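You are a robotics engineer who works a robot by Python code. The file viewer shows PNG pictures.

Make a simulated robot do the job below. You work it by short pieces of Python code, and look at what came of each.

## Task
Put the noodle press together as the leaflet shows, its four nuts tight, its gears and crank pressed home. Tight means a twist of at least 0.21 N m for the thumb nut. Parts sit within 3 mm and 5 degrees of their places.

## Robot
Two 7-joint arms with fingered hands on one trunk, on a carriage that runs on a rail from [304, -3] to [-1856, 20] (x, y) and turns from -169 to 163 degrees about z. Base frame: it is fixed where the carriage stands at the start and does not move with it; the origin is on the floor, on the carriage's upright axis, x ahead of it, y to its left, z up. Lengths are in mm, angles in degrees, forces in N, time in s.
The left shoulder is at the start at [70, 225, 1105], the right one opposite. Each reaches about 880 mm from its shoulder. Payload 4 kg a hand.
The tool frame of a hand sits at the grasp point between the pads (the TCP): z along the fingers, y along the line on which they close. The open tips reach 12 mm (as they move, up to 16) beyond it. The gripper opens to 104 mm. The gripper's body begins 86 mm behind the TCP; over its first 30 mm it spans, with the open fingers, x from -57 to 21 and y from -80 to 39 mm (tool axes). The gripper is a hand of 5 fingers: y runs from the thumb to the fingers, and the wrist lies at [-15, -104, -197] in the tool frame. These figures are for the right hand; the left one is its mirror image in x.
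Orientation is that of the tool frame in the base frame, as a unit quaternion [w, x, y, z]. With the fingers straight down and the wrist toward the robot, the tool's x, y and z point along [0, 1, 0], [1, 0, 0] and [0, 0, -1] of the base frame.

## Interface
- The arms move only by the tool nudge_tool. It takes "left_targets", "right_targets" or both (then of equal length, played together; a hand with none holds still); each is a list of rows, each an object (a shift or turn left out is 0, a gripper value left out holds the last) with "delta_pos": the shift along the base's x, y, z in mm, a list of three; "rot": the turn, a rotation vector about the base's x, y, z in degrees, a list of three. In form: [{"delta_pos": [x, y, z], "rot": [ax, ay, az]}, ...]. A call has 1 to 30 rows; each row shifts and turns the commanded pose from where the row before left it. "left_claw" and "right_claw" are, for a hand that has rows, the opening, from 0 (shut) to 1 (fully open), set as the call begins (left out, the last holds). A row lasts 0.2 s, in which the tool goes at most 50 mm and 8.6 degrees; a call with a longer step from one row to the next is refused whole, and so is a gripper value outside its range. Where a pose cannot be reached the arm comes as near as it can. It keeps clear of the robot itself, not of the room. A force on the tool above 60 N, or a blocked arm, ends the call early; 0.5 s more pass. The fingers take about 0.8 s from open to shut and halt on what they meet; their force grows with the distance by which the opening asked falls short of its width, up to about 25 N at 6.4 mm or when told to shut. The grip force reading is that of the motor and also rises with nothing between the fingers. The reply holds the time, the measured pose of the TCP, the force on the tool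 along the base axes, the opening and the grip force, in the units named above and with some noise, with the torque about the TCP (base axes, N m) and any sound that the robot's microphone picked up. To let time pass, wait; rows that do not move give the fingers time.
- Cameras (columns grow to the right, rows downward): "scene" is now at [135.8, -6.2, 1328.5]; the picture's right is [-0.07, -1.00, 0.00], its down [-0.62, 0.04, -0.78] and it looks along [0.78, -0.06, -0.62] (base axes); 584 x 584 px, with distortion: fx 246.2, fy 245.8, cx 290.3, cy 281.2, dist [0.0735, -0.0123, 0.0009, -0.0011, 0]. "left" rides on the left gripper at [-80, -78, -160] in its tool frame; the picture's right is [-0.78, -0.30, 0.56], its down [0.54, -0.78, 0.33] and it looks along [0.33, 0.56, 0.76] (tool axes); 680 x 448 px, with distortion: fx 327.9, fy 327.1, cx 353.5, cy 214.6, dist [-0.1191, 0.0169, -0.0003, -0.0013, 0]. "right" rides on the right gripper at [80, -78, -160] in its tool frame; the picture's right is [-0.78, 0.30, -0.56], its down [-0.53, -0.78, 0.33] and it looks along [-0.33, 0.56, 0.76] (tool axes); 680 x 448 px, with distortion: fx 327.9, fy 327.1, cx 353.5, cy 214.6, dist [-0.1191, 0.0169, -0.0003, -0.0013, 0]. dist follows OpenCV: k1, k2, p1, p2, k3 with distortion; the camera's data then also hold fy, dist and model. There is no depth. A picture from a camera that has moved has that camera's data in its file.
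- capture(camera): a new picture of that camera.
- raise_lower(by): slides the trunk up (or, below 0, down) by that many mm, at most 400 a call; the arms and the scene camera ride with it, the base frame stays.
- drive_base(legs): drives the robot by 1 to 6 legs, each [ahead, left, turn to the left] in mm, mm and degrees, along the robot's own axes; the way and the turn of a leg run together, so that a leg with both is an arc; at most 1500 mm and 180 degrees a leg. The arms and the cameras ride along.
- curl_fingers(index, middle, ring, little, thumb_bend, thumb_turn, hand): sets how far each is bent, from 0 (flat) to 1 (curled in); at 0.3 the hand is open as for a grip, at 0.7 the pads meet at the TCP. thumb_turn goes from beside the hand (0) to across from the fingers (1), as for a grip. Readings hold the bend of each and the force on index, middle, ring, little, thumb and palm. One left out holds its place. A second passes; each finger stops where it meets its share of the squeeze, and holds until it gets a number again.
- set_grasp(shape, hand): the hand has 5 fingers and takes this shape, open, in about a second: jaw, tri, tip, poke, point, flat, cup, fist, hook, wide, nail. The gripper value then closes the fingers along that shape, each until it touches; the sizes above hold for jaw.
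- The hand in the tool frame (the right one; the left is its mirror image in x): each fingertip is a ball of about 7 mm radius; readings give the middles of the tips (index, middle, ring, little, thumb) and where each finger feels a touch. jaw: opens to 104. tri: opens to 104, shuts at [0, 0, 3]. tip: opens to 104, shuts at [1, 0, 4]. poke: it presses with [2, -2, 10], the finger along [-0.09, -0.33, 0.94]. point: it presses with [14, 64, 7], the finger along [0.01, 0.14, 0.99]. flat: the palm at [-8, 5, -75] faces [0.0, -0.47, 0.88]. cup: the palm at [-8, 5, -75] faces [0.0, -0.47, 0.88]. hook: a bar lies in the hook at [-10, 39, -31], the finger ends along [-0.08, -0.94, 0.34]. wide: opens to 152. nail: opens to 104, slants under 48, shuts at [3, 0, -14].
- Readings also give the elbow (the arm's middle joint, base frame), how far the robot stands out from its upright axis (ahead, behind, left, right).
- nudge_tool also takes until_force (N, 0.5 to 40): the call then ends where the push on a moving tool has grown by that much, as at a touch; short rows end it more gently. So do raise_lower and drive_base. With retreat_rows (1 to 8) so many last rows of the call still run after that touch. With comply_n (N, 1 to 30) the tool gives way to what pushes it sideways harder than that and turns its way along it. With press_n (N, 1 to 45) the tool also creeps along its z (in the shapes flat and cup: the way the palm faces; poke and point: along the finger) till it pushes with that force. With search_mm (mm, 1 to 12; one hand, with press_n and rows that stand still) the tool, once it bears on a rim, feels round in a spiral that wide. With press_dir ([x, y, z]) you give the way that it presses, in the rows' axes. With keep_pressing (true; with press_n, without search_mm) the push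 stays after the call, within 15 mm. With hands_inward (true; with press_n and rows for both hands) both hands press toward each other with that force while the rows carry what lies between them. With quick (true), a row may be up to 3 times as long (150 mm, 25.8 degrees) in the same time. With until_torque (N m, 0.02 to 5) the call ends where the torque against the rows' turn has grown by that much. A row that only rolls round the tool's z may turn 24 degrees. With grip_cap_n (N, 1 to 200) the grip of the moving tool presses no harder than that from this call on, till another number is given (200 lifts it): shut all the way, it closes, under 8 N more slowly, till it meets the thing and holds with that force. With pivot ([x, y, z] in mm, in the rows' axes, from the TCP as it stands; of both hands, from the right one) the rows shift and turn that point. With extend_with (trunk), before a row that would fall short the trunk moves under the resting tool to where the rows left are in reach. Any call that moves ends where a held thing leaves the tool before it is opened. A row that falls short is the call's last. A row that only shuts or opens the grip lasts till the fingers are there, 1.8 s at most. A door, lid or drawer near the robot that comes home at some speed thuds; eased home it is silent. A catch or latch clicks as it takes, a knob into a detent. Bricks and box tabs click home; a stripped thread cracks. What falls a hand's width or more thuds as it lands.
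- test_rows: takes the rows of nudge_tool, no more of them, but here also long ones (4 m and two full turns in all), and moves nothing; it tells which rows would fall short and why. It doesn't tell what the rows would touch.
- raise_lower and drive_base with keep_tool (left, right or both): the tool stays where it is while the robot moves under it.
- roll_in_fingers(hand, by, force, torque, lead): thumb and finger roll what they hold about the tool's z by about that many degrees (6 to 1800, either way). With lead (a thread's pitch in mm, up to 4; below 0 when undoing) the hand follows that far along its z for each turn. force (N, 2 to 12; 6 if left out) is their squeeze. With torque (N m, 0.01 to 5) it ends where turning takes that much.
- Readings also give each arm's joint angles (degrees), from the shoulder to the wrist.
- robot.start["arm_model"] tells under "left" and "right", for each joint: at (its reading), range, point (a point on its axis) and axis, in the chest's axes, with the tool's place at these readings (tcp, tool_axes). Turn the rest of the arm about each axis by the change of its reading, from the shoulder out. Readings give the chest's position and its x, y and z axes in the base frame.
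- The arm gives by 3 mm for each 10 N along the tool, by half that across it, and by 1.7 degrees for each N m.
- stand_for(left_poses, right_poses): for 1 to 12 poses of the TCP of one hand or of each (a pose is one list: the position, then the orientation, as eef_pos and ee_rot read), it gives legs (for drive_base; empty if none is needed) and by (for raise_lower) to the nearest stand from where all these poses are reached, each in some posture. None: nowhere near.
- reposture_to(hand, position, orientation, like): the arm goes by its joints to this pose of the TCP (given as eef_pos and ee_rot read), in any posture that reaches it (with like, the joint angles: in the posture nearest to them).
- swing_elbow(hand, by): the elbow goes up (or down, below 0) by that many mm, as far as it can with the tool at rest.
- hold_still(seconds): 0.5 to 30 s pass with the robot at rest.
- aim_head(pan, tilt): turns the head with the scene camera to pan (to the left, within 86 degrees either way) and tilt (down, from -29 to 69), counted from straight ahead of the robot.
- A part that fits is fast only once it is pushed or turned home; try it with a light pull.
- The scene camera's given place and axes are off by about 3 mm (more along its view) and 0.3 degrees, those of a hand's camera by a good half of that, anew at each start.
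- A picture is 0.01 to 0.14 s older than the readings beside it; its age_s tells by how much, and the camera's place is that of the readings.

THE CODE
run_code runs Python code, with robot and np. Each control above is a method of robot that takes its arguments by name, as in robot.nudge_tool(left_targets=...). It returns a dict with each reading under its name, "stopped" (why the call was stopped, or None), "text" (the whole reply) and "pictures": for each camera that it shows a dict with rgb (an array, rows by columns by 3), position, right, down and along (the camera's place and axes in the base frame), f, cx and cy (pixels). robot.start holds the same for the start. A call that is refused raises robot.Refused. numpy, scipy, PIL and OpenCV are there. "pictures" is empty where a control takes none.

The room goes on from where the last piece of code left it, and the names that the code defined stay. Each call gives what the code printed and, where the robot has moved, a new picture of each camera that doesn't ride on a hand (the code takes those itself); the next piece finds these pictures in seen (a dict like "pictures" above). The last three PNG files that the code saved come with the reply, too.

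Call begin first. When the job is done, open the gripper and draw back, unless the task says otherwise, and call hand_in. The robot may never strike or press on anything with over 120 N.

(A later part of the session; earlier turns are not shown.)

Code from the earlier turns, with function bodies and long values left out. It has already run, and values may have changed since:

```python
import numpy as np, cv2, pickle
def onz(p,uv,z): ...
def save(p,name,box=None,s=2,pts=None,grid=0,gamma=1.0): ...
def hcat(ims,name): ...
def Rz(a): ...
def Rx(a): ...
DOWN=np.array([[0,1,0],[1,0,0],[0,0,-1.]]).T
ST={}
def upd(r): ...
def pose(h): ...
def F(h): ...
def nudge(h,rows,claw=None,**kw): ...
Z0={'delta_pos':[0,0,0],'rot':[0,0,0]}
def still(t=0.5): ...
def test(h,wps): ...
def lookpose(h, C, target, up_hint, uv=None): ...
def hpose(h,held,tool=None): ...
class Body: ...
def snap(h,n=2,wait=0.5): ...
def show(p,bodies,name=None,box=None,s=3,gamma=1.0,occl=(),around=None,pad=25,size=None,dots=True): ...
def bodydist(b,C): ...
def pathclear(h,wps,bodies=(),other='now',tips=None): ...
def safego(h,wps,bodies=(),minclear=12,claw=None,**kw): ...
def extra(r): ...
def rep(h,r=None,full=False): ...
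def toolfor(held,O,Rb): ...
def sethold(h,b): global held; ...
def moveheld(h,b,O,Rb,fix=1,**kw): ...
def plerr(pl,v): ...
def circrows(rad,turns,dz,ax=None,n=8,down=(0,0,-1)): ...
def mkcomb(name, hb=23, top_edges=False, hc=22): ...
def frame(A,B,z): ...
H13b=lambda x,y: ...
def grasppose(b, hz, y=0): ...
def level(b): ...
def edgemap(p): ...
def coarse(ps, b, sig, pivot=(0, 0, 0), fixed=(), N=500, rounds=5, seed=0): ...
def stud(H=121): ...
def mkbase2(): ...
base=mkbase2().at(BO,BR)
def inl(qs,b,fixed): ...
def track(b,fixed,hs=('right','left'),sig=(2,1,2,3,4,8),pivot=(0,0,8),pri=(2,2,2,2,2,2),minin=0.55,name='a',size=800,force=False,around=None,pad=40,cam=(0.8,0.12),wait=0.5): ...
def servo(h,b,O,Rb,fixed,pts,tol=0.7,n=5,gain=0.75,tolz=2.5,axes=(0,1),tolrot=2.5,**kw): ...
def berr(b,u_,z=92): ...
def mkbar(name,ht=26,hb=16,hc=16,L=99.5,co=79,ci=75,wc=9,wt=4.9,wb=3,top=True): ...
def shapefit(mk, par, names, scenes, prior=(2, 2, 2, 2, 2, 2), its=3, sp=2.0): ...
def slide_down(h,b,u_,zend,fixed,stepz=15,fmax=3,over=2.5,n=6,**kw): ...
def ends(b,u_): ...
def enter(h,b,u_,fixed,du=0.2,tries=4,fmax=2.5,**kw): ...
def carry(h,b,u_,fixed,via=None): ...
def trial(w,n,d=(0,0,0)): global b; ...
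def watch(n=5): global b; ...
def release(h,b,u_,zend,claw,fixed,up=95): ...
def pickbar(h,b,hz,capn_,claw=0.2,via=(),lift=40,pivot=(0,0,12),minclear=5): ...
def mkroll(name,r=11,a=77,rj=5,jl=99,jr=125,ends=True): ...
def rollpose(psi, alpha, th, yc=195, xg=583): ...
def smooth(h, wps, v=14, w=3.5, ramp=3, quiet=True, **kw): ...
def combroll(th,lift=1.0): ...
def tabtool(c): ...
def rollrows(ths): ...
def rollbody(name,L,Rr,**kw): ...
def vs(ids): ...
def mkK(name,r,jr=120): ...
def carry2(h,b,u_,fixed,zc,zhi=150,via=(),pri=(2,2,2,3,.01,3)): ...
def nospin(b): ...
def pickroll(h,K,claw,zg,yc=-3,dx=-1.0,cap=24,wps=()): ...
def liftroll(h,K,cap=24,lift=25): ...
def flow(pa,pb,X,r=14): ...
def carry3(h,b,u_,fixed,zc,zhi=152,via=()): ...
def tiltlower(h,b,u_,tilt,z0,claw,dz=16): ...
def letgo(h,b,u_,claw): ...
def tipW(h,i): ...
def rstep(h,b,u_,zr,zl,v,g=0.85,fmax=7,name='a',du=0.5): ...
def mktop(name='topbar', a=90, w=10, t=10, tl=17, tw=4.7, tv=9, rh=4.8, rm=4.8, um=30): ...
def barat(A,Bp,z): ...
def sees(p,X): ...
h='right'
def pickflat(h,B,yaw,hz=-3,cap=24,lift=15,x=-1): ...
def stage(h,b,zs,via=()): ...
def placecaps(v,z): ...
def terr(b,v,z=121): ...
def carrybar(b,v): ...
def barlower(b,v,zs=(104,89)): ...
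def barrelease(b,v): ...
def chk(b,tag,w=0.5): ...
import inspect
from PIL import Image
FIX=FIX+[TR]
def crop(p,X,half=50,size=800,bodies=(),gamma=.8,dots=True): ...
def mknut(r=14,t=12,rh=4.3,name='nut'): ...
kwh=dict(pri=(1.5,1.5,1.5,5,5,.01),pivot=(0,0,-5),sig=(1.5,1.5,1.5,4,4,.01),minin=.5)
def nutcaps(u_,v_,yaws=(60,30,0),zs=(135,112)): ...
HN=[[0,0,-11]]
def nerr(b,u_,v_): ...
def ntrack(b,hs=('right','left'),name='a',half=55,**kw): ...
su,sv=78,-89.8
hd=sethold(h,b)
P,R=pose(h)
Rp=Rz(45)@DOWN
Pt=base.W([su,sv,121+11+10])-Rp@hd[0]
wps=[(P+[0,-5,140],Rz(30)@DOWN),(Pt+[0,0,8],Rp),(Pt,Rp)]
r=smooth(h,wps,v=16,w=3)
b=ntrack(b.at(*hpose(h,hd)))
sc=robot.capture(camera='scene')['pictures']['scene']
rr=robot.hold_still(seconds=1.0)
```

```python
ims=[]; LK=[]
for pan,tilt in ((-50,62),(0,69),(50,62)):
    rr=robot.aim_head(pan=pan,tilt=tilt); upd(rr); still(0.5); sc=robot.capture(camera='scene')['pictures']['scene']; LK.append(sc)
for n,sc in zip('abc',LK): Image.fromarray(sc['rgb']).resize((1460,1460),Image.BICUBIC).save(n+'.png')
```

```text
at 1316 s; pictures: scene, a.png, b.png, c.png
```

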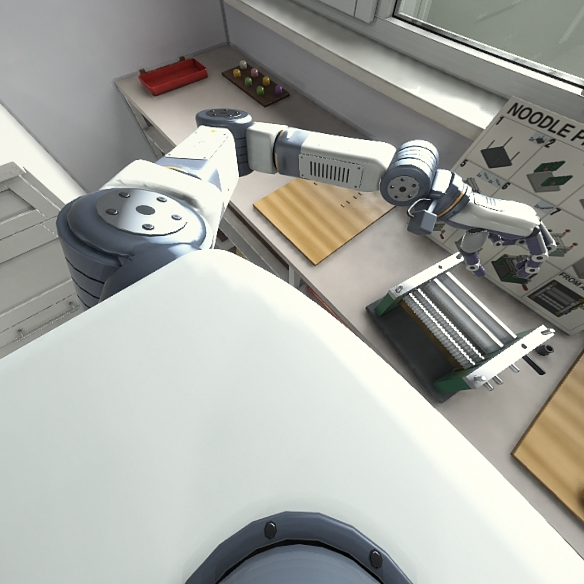

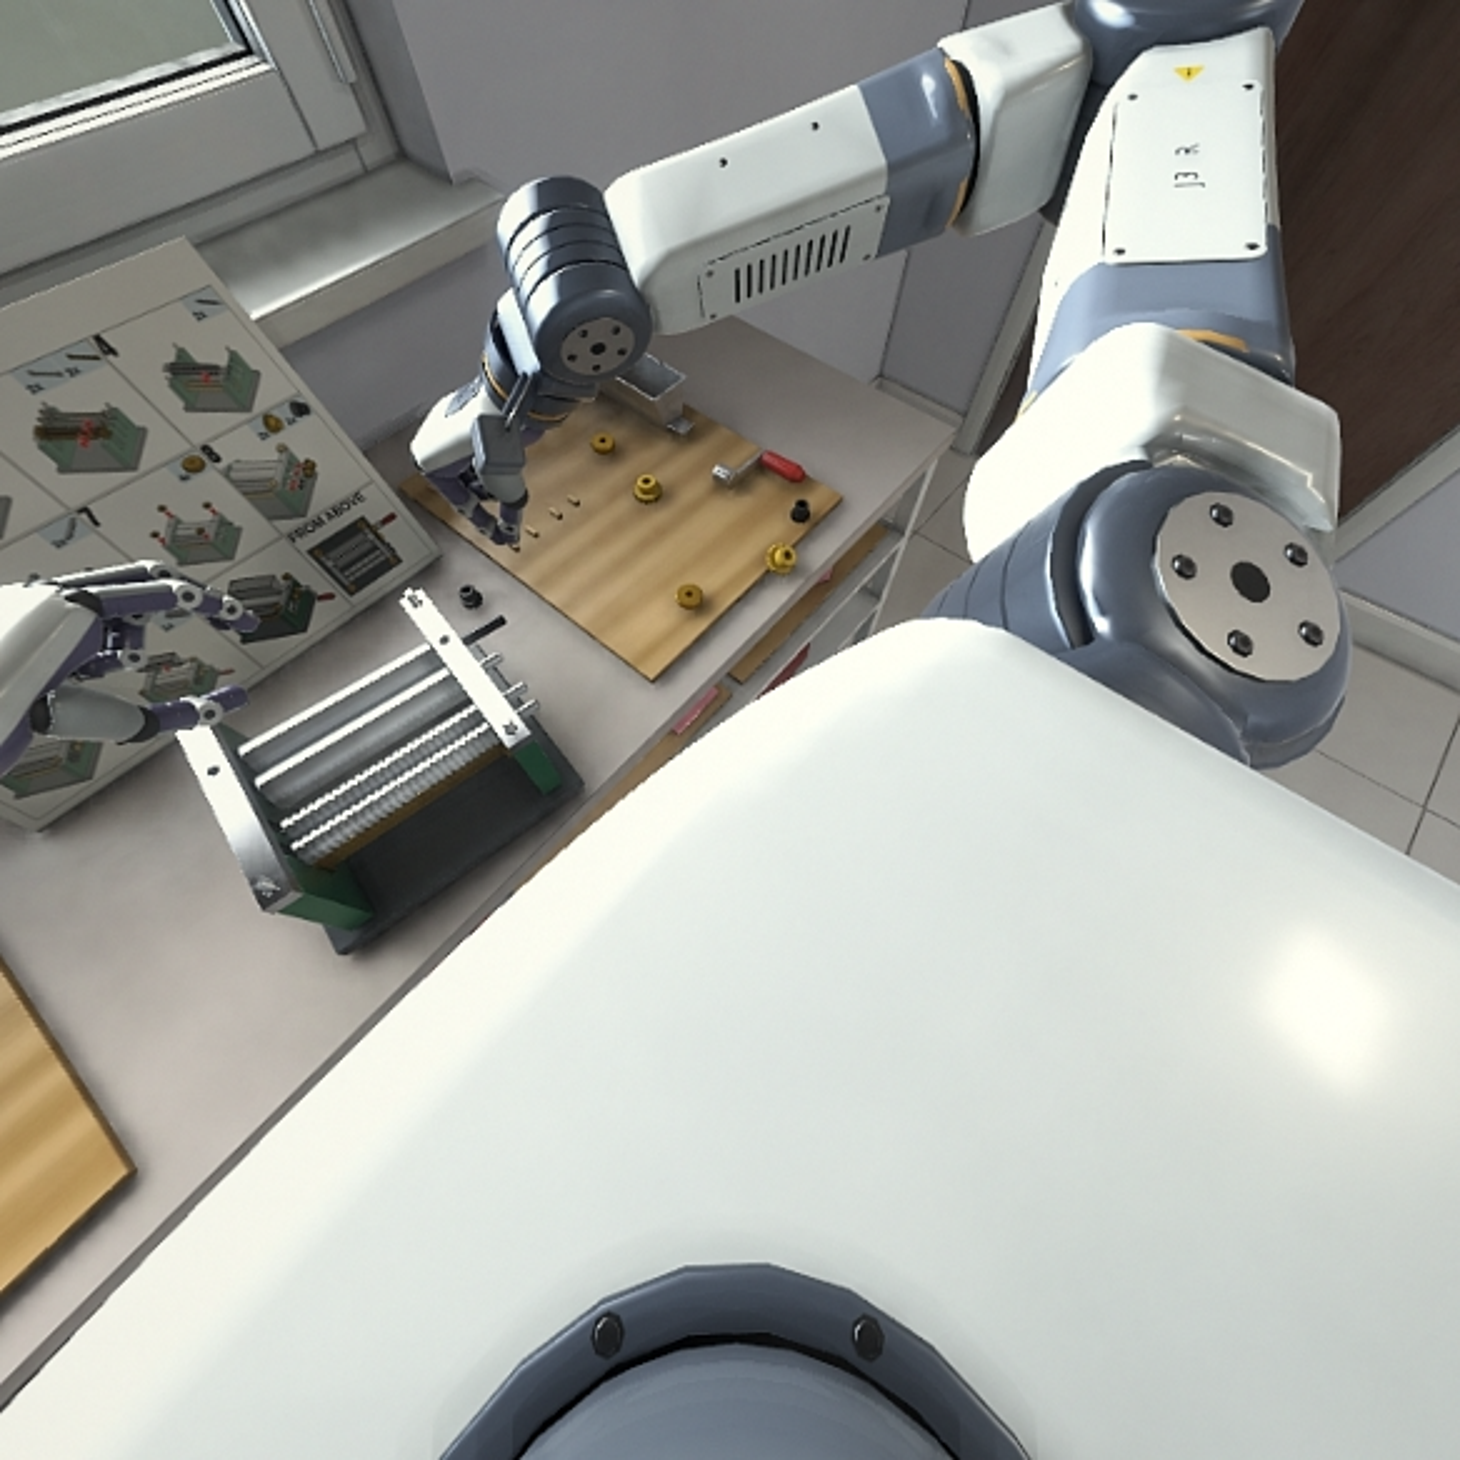

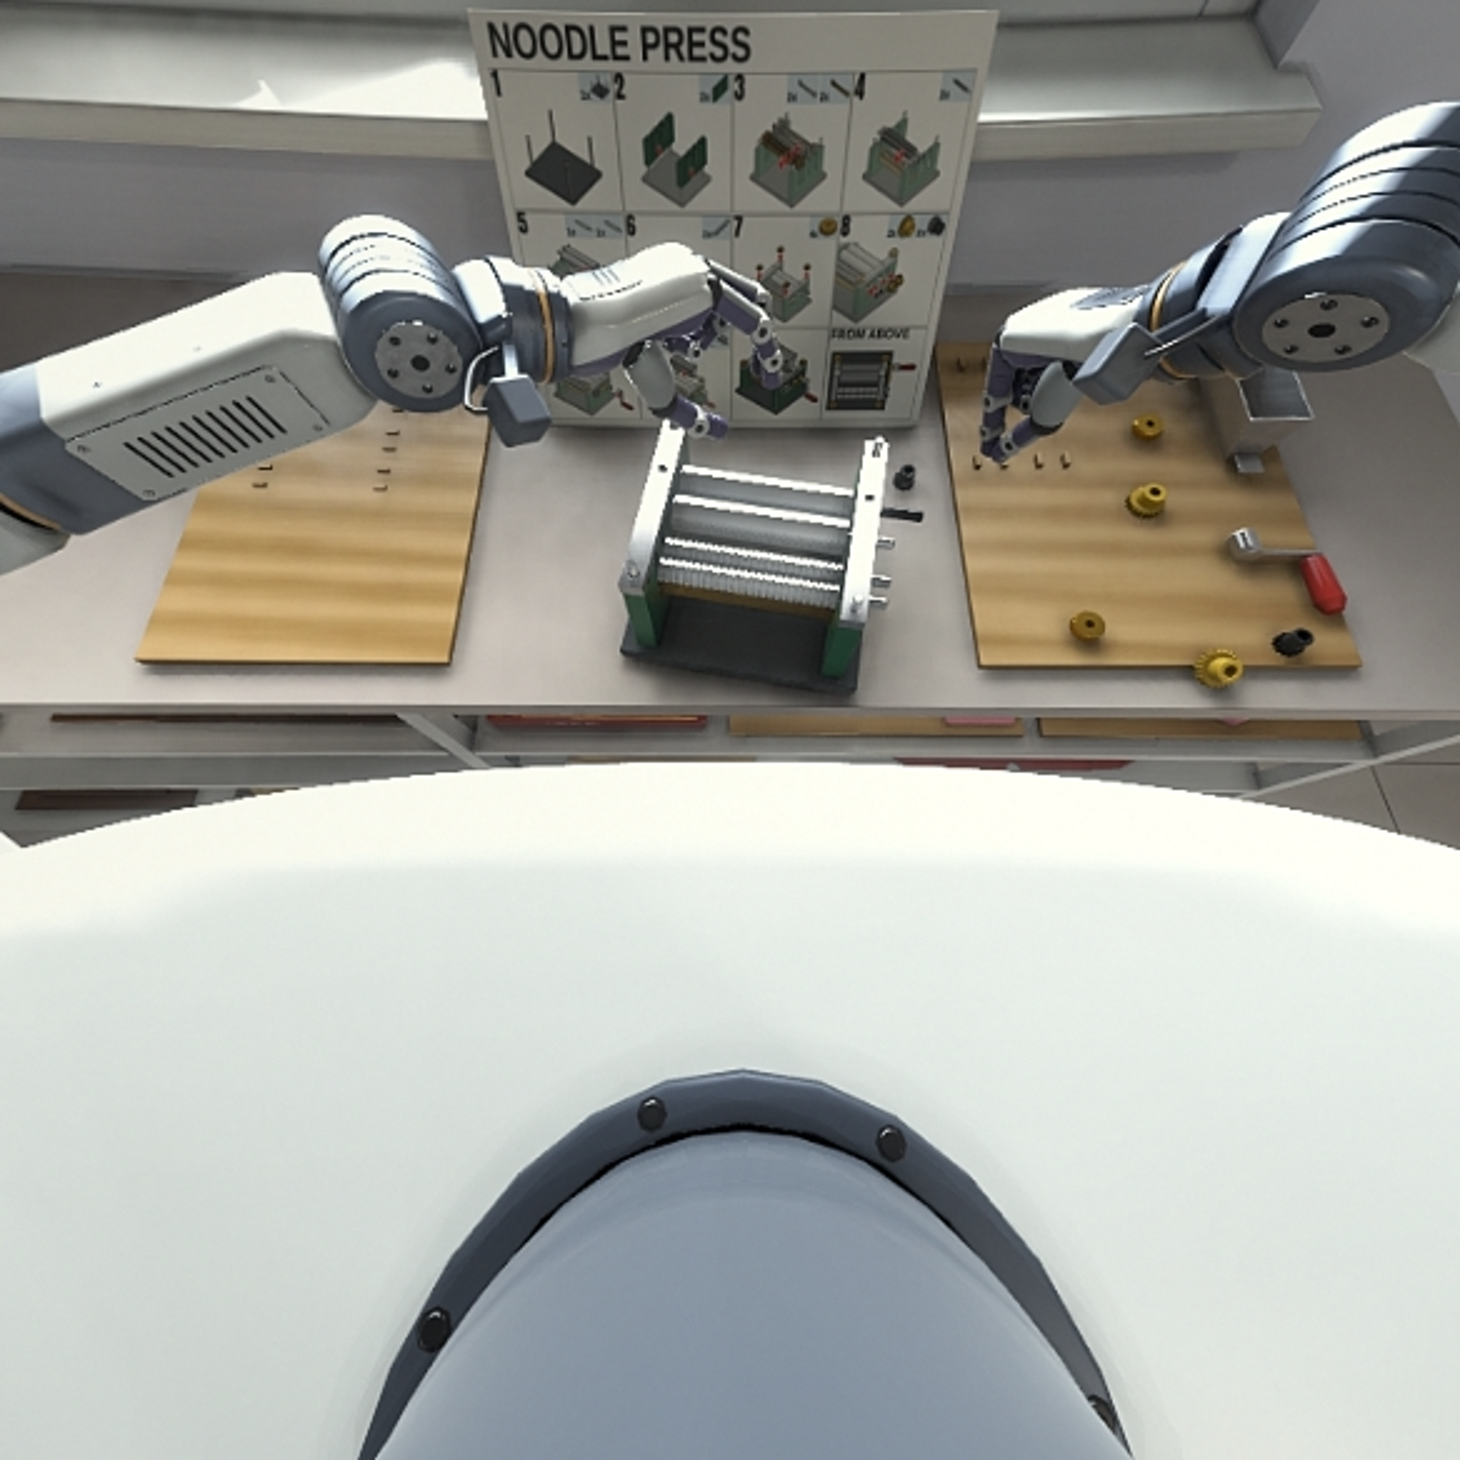

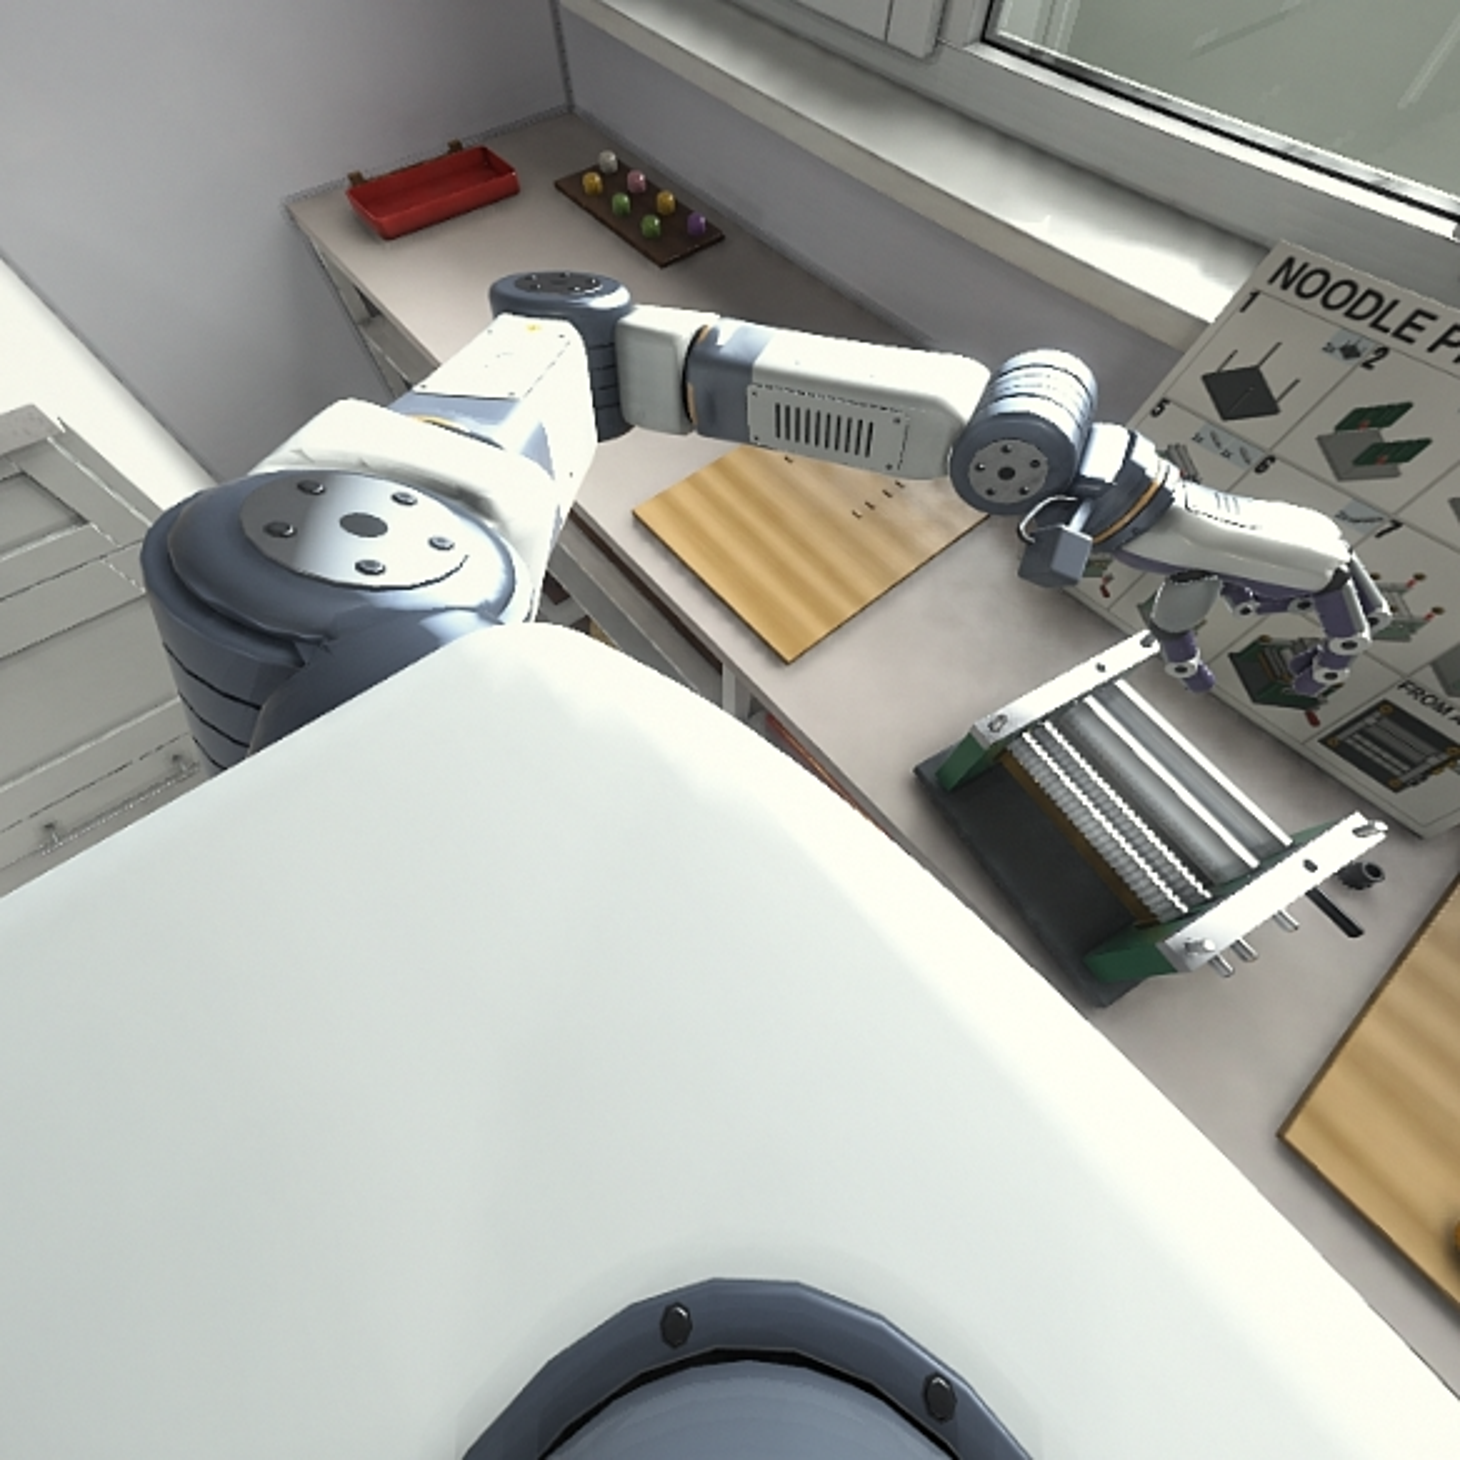

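```python
LK=[]
for pan,tilt in ((60,35),(-60,35),(0,30)):
    rr=robot.aim_head(pan=pan,tilt=tilt); upd(rr); still(0.5); sc=robot.capture(camera='scene')['pictures']['scene']; LK.append(sc)
for n,sc in zip('abc',LK): Image.fromarray(sc['rgb'][230:]).resize((1752,1062),Image.BICUBIC).save(n+'.png')
```

```text
at 1323 s; pictures: scene, a.png, b.png, c.png
```

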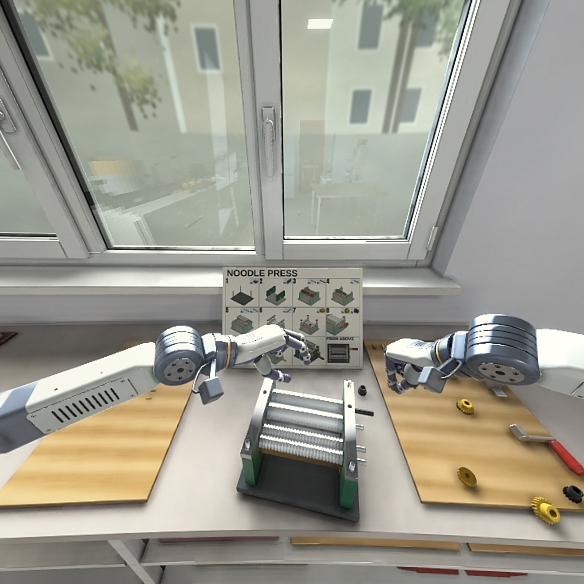

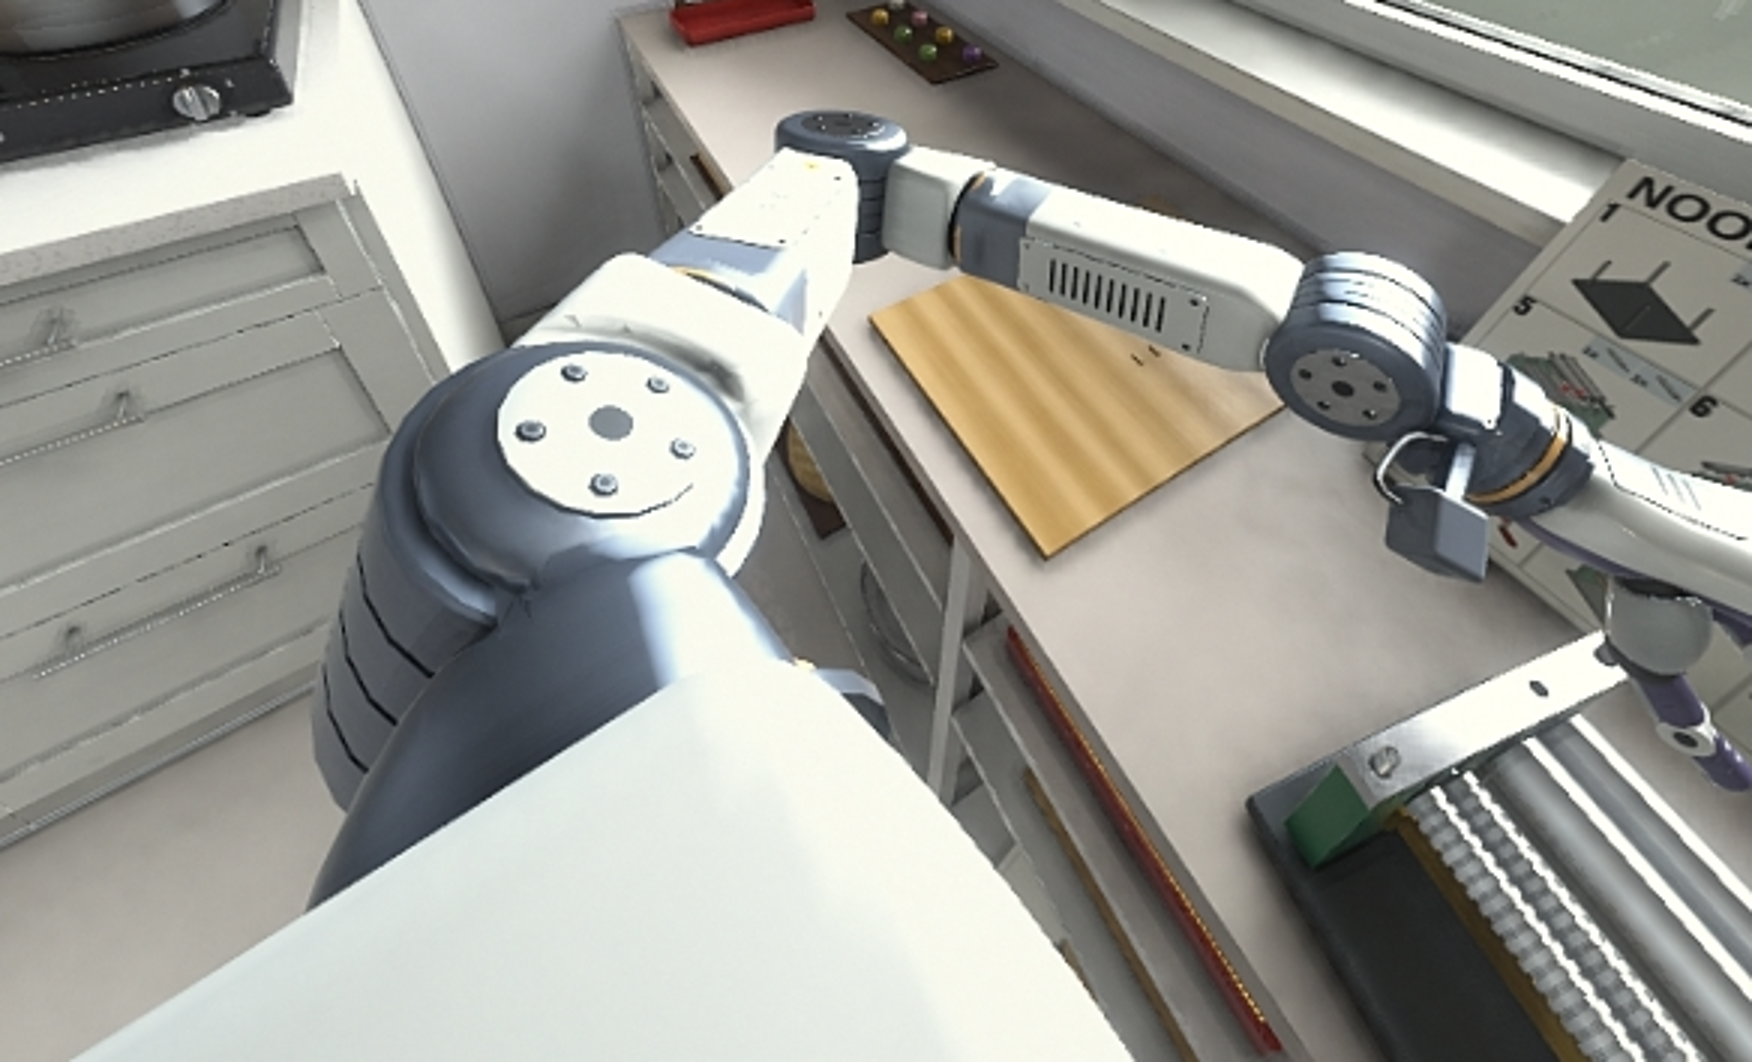

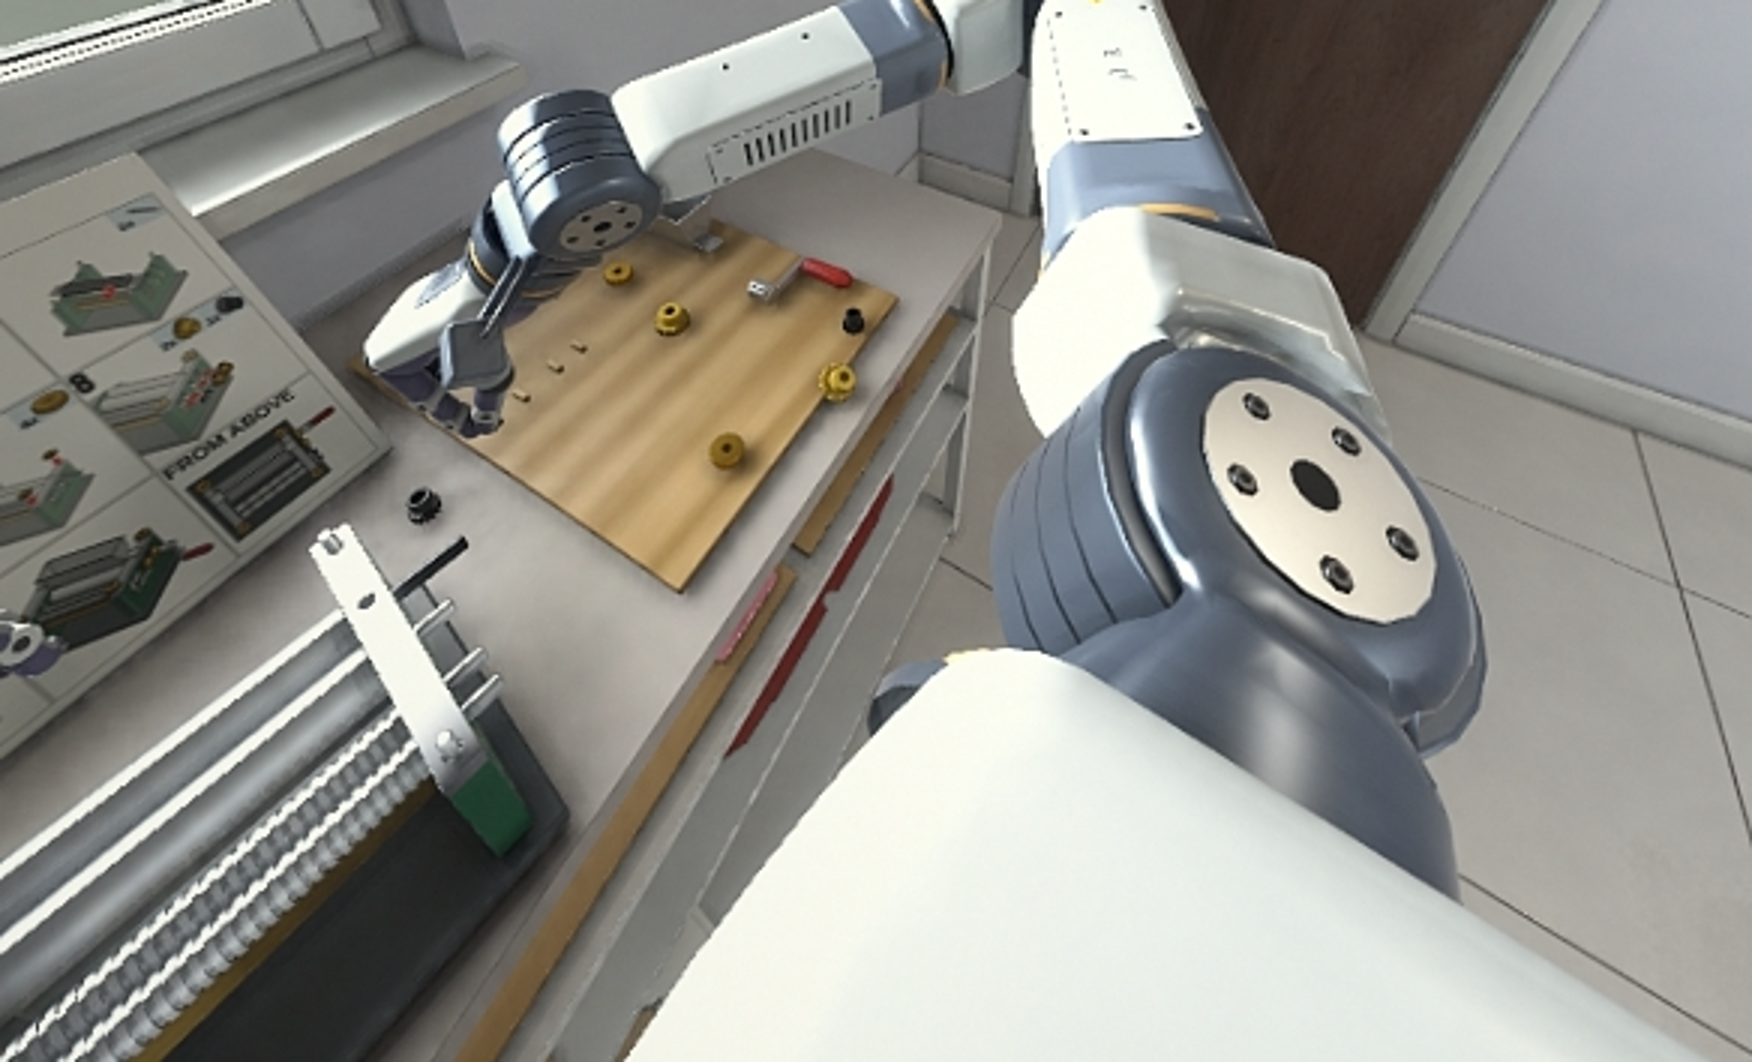

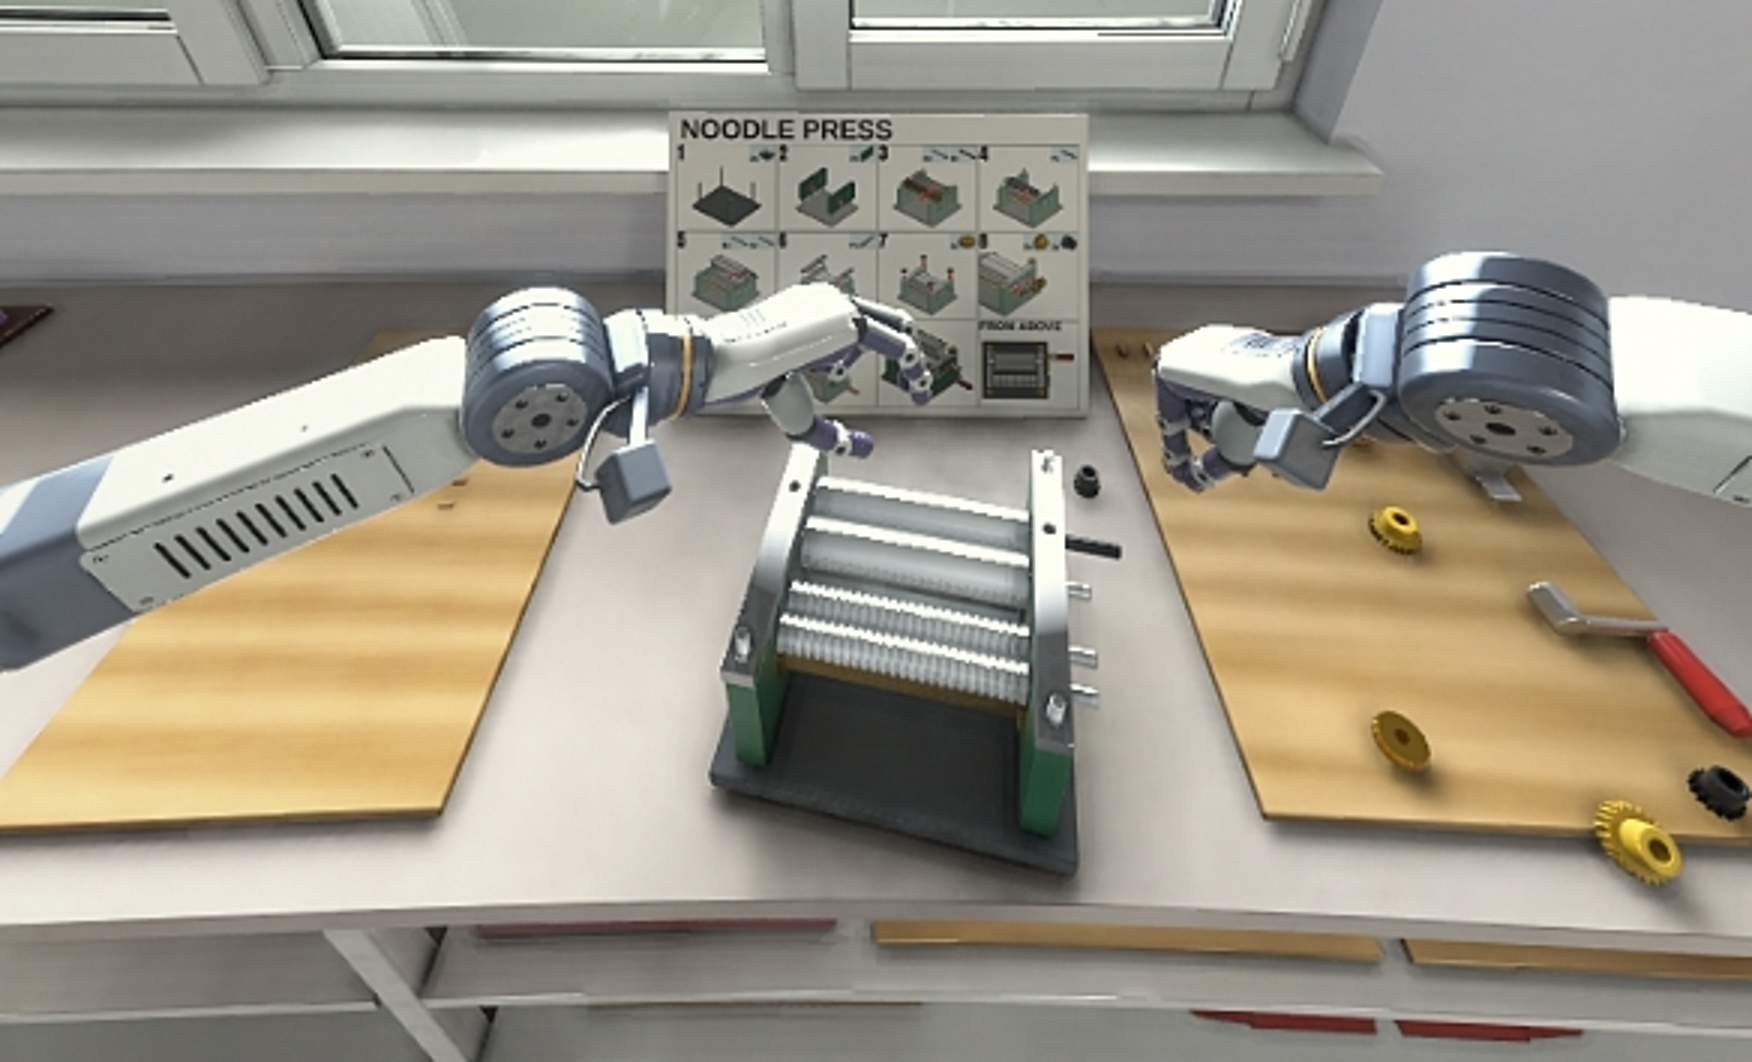

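```python
rr=robot.aim_head(pan=0,tilt=42); upd(rr); ST.pop('heard',None)
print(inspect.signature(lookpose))
r=nudge(h,[Z0]*2,claw=0.3)
for T in [([640,-380,920],Rz(90)@DOWN),([560,-420,900],Rz(90)@DOWN),([520,-430,900],Rz(120)@DOWN),([450,-480,850],Rz(90)@DOWN),([450,-480,850],Rz(60)@Rx(0)@DOWN)]:
    T=(np.array(T[0],float),T[1]); print(T[0],test(h,[T])[:200].replace('\n',' | '))
```

```text
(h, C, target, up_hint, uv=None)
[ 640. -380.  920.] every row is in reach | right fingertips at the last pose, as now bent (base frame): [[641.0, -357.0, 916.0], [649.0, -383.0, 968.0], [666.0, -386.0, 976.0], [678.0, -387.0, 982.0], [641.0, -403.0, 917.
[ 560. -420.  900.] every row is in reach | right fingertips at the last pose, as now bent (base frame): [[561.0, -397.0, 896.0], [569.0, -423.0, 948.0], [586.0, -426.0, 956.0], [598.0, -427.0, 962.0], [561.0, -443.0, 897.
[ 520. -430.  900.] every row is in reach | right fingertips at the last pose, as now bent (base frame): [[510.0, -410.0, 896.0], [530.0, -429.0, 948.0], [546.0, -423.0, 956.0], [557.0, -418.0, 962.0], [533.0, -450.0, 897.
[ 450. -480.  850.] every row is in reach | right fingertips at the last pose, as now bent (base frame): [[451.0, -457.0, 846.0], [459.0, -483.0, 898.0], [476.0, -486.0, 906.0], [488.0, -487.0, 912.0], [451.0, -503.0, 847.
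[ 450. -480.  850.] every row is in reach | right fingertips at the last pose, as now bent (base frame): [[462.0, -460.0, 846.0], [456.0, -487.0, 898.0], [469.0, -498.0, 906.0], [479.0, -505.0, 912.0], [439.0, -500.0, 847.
at 1325 s; pictures: scene
```

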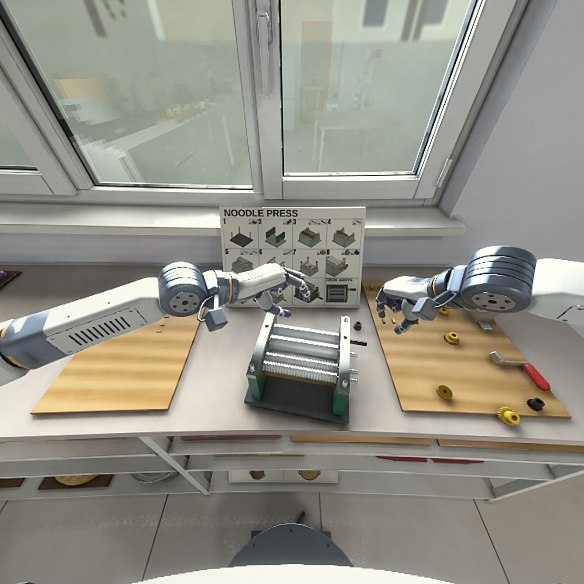

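```python
safego(h,[(np.array([680,-380,900.]),Rz(90)@DOWN)],FIX); p1=snap(h,3)
safego(h,[(np.array([560,-470,850.]),Rz(100)@DOWN)],FIX); p2=snap(h,3); rep(h,full=True)
save(p1,'a',s=2.4); save(p2,'b',s=2.4)
```

```text
path {} ikerr 0.0 q [ 108.   90. -110.  109.  125.  -77.  -76.]
path {} ikerr 0.0 q [ 102.  109. -110.  109.  120.  -90. -101.]
r P[559.6, -472.9, 851.7] F[-0.3, 0.0, -0.2] T[0.02, 0.0, -0.02] gap 31.6 ff[0.0, 0.0, 0.0, 0.0, 0.1]
   j[105.6, 109.7, -110.9, 109.4, 119.2, -92.4, -99.8] z[-0.003, -0.006, -1.0] y[-0.169, 0.986, -0.006] elbow[272.1, -556.2, 1075.6]
   tips[[-0.2, 21.5, 4.1], [-7.9, -3.9, -48.1], [-24.8, -7.7, -56.3], [-36.7, -7.8, -61.6], [0.5, -24.4, 3.3]]
at 1329 s; pictures: scene, a.png, b.png
```

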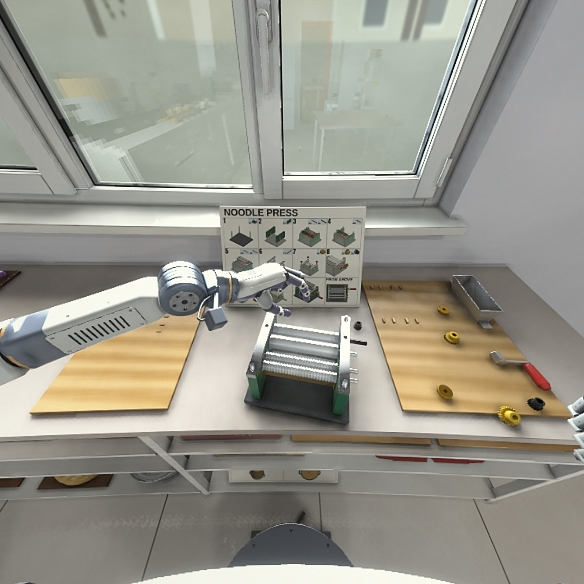

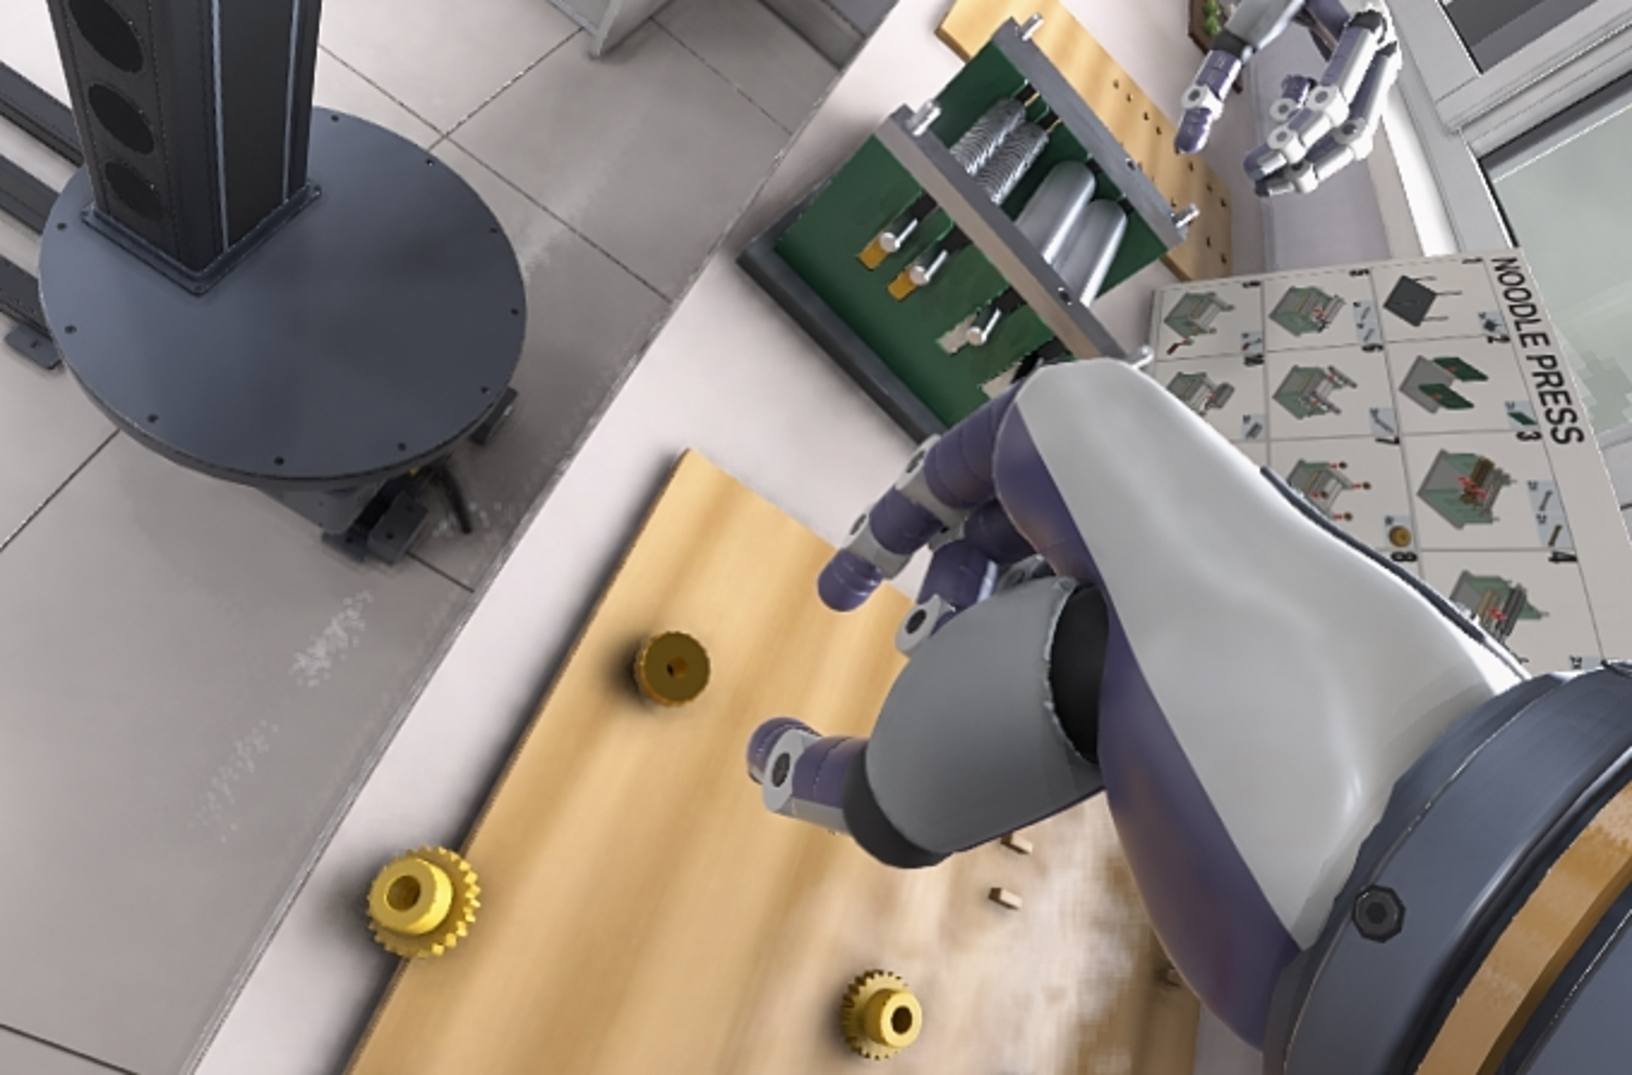

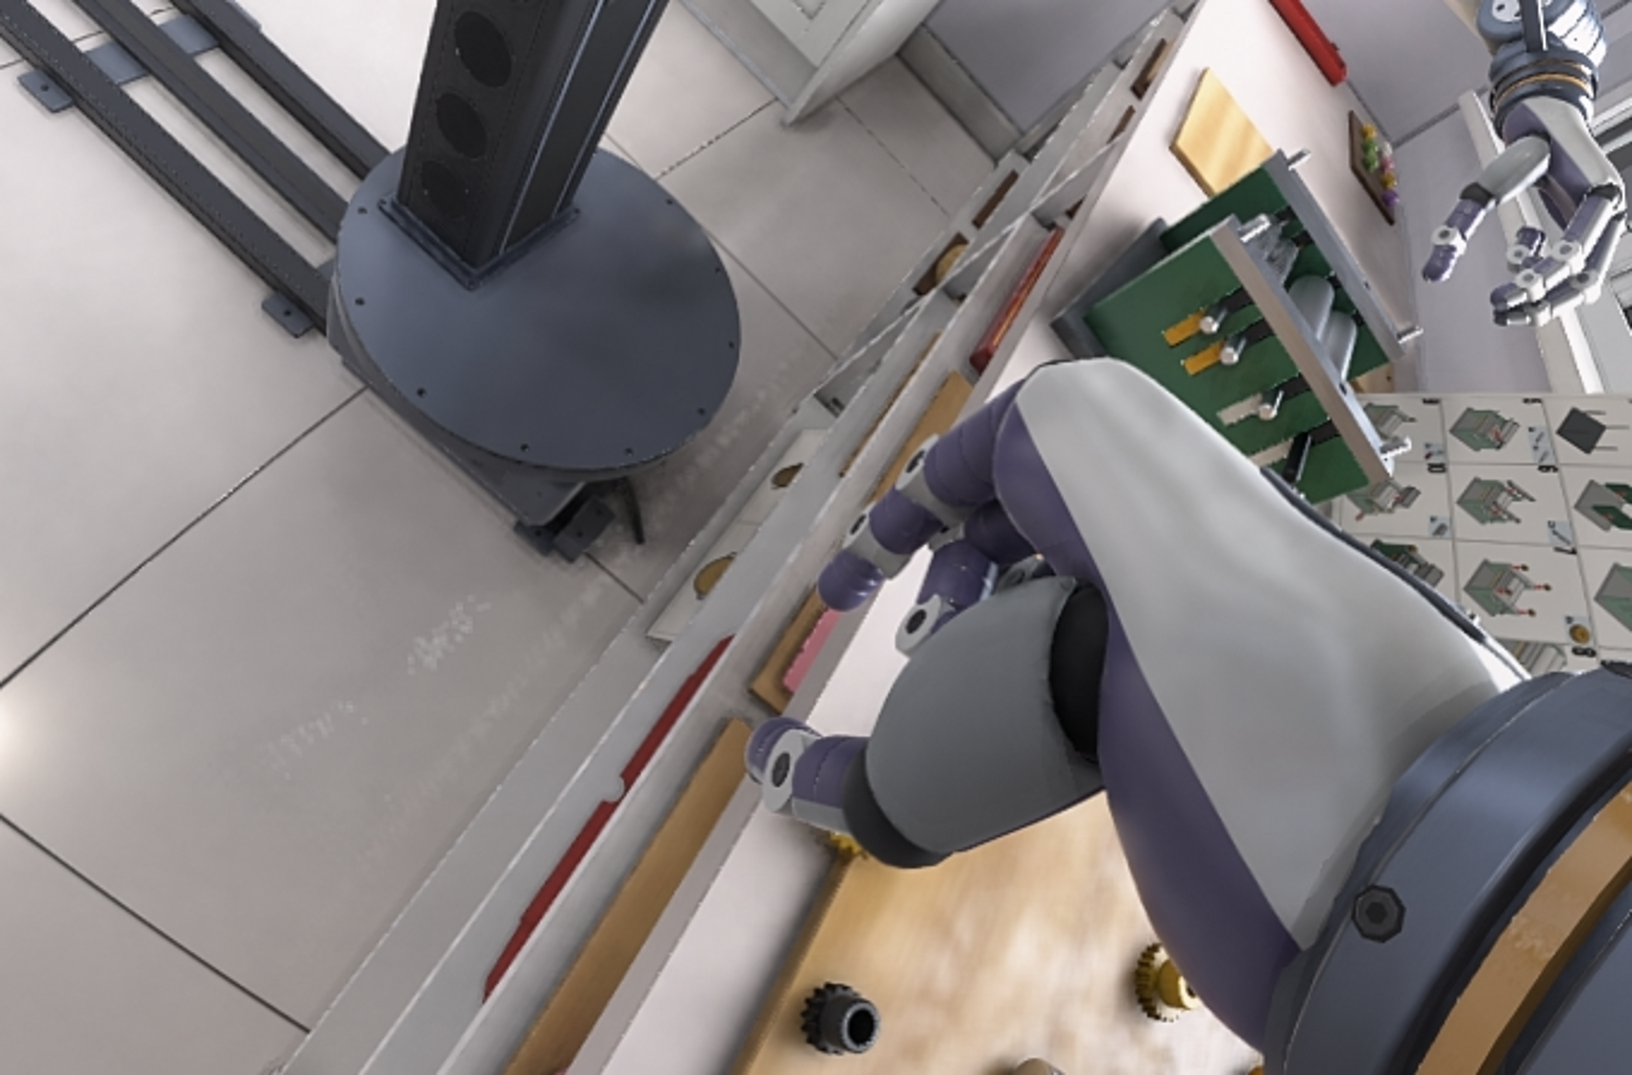

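```python
a=show(p1,[],box=(135,165,225,245),s=10,gamma=.55); c=show(p2,[],box=(205,165,295,245),s=10,gamma=.55); hcat([a,c],'a')
print(onz(p1,[[173,196]],10),onz(p1,[[173,196]],60))
```

```text
Traceback (most recent call last):
  File "code251", line 2, in <module>
    print(onz(p1,[[173,196]],10),onz(p1,[[173,196]],60))
          ~~~^^^^^^^^^^^^^^^^^^^
cv2.error: OpenCV(4.12.0) /io/opencv/modules/core/src/matrix_transform.cpp:181: error: (-215:Assertion failed) _src.dims() <= 2 && esz <= 32 in function 'transpose'
at 1329 s; pictures: a.png
```

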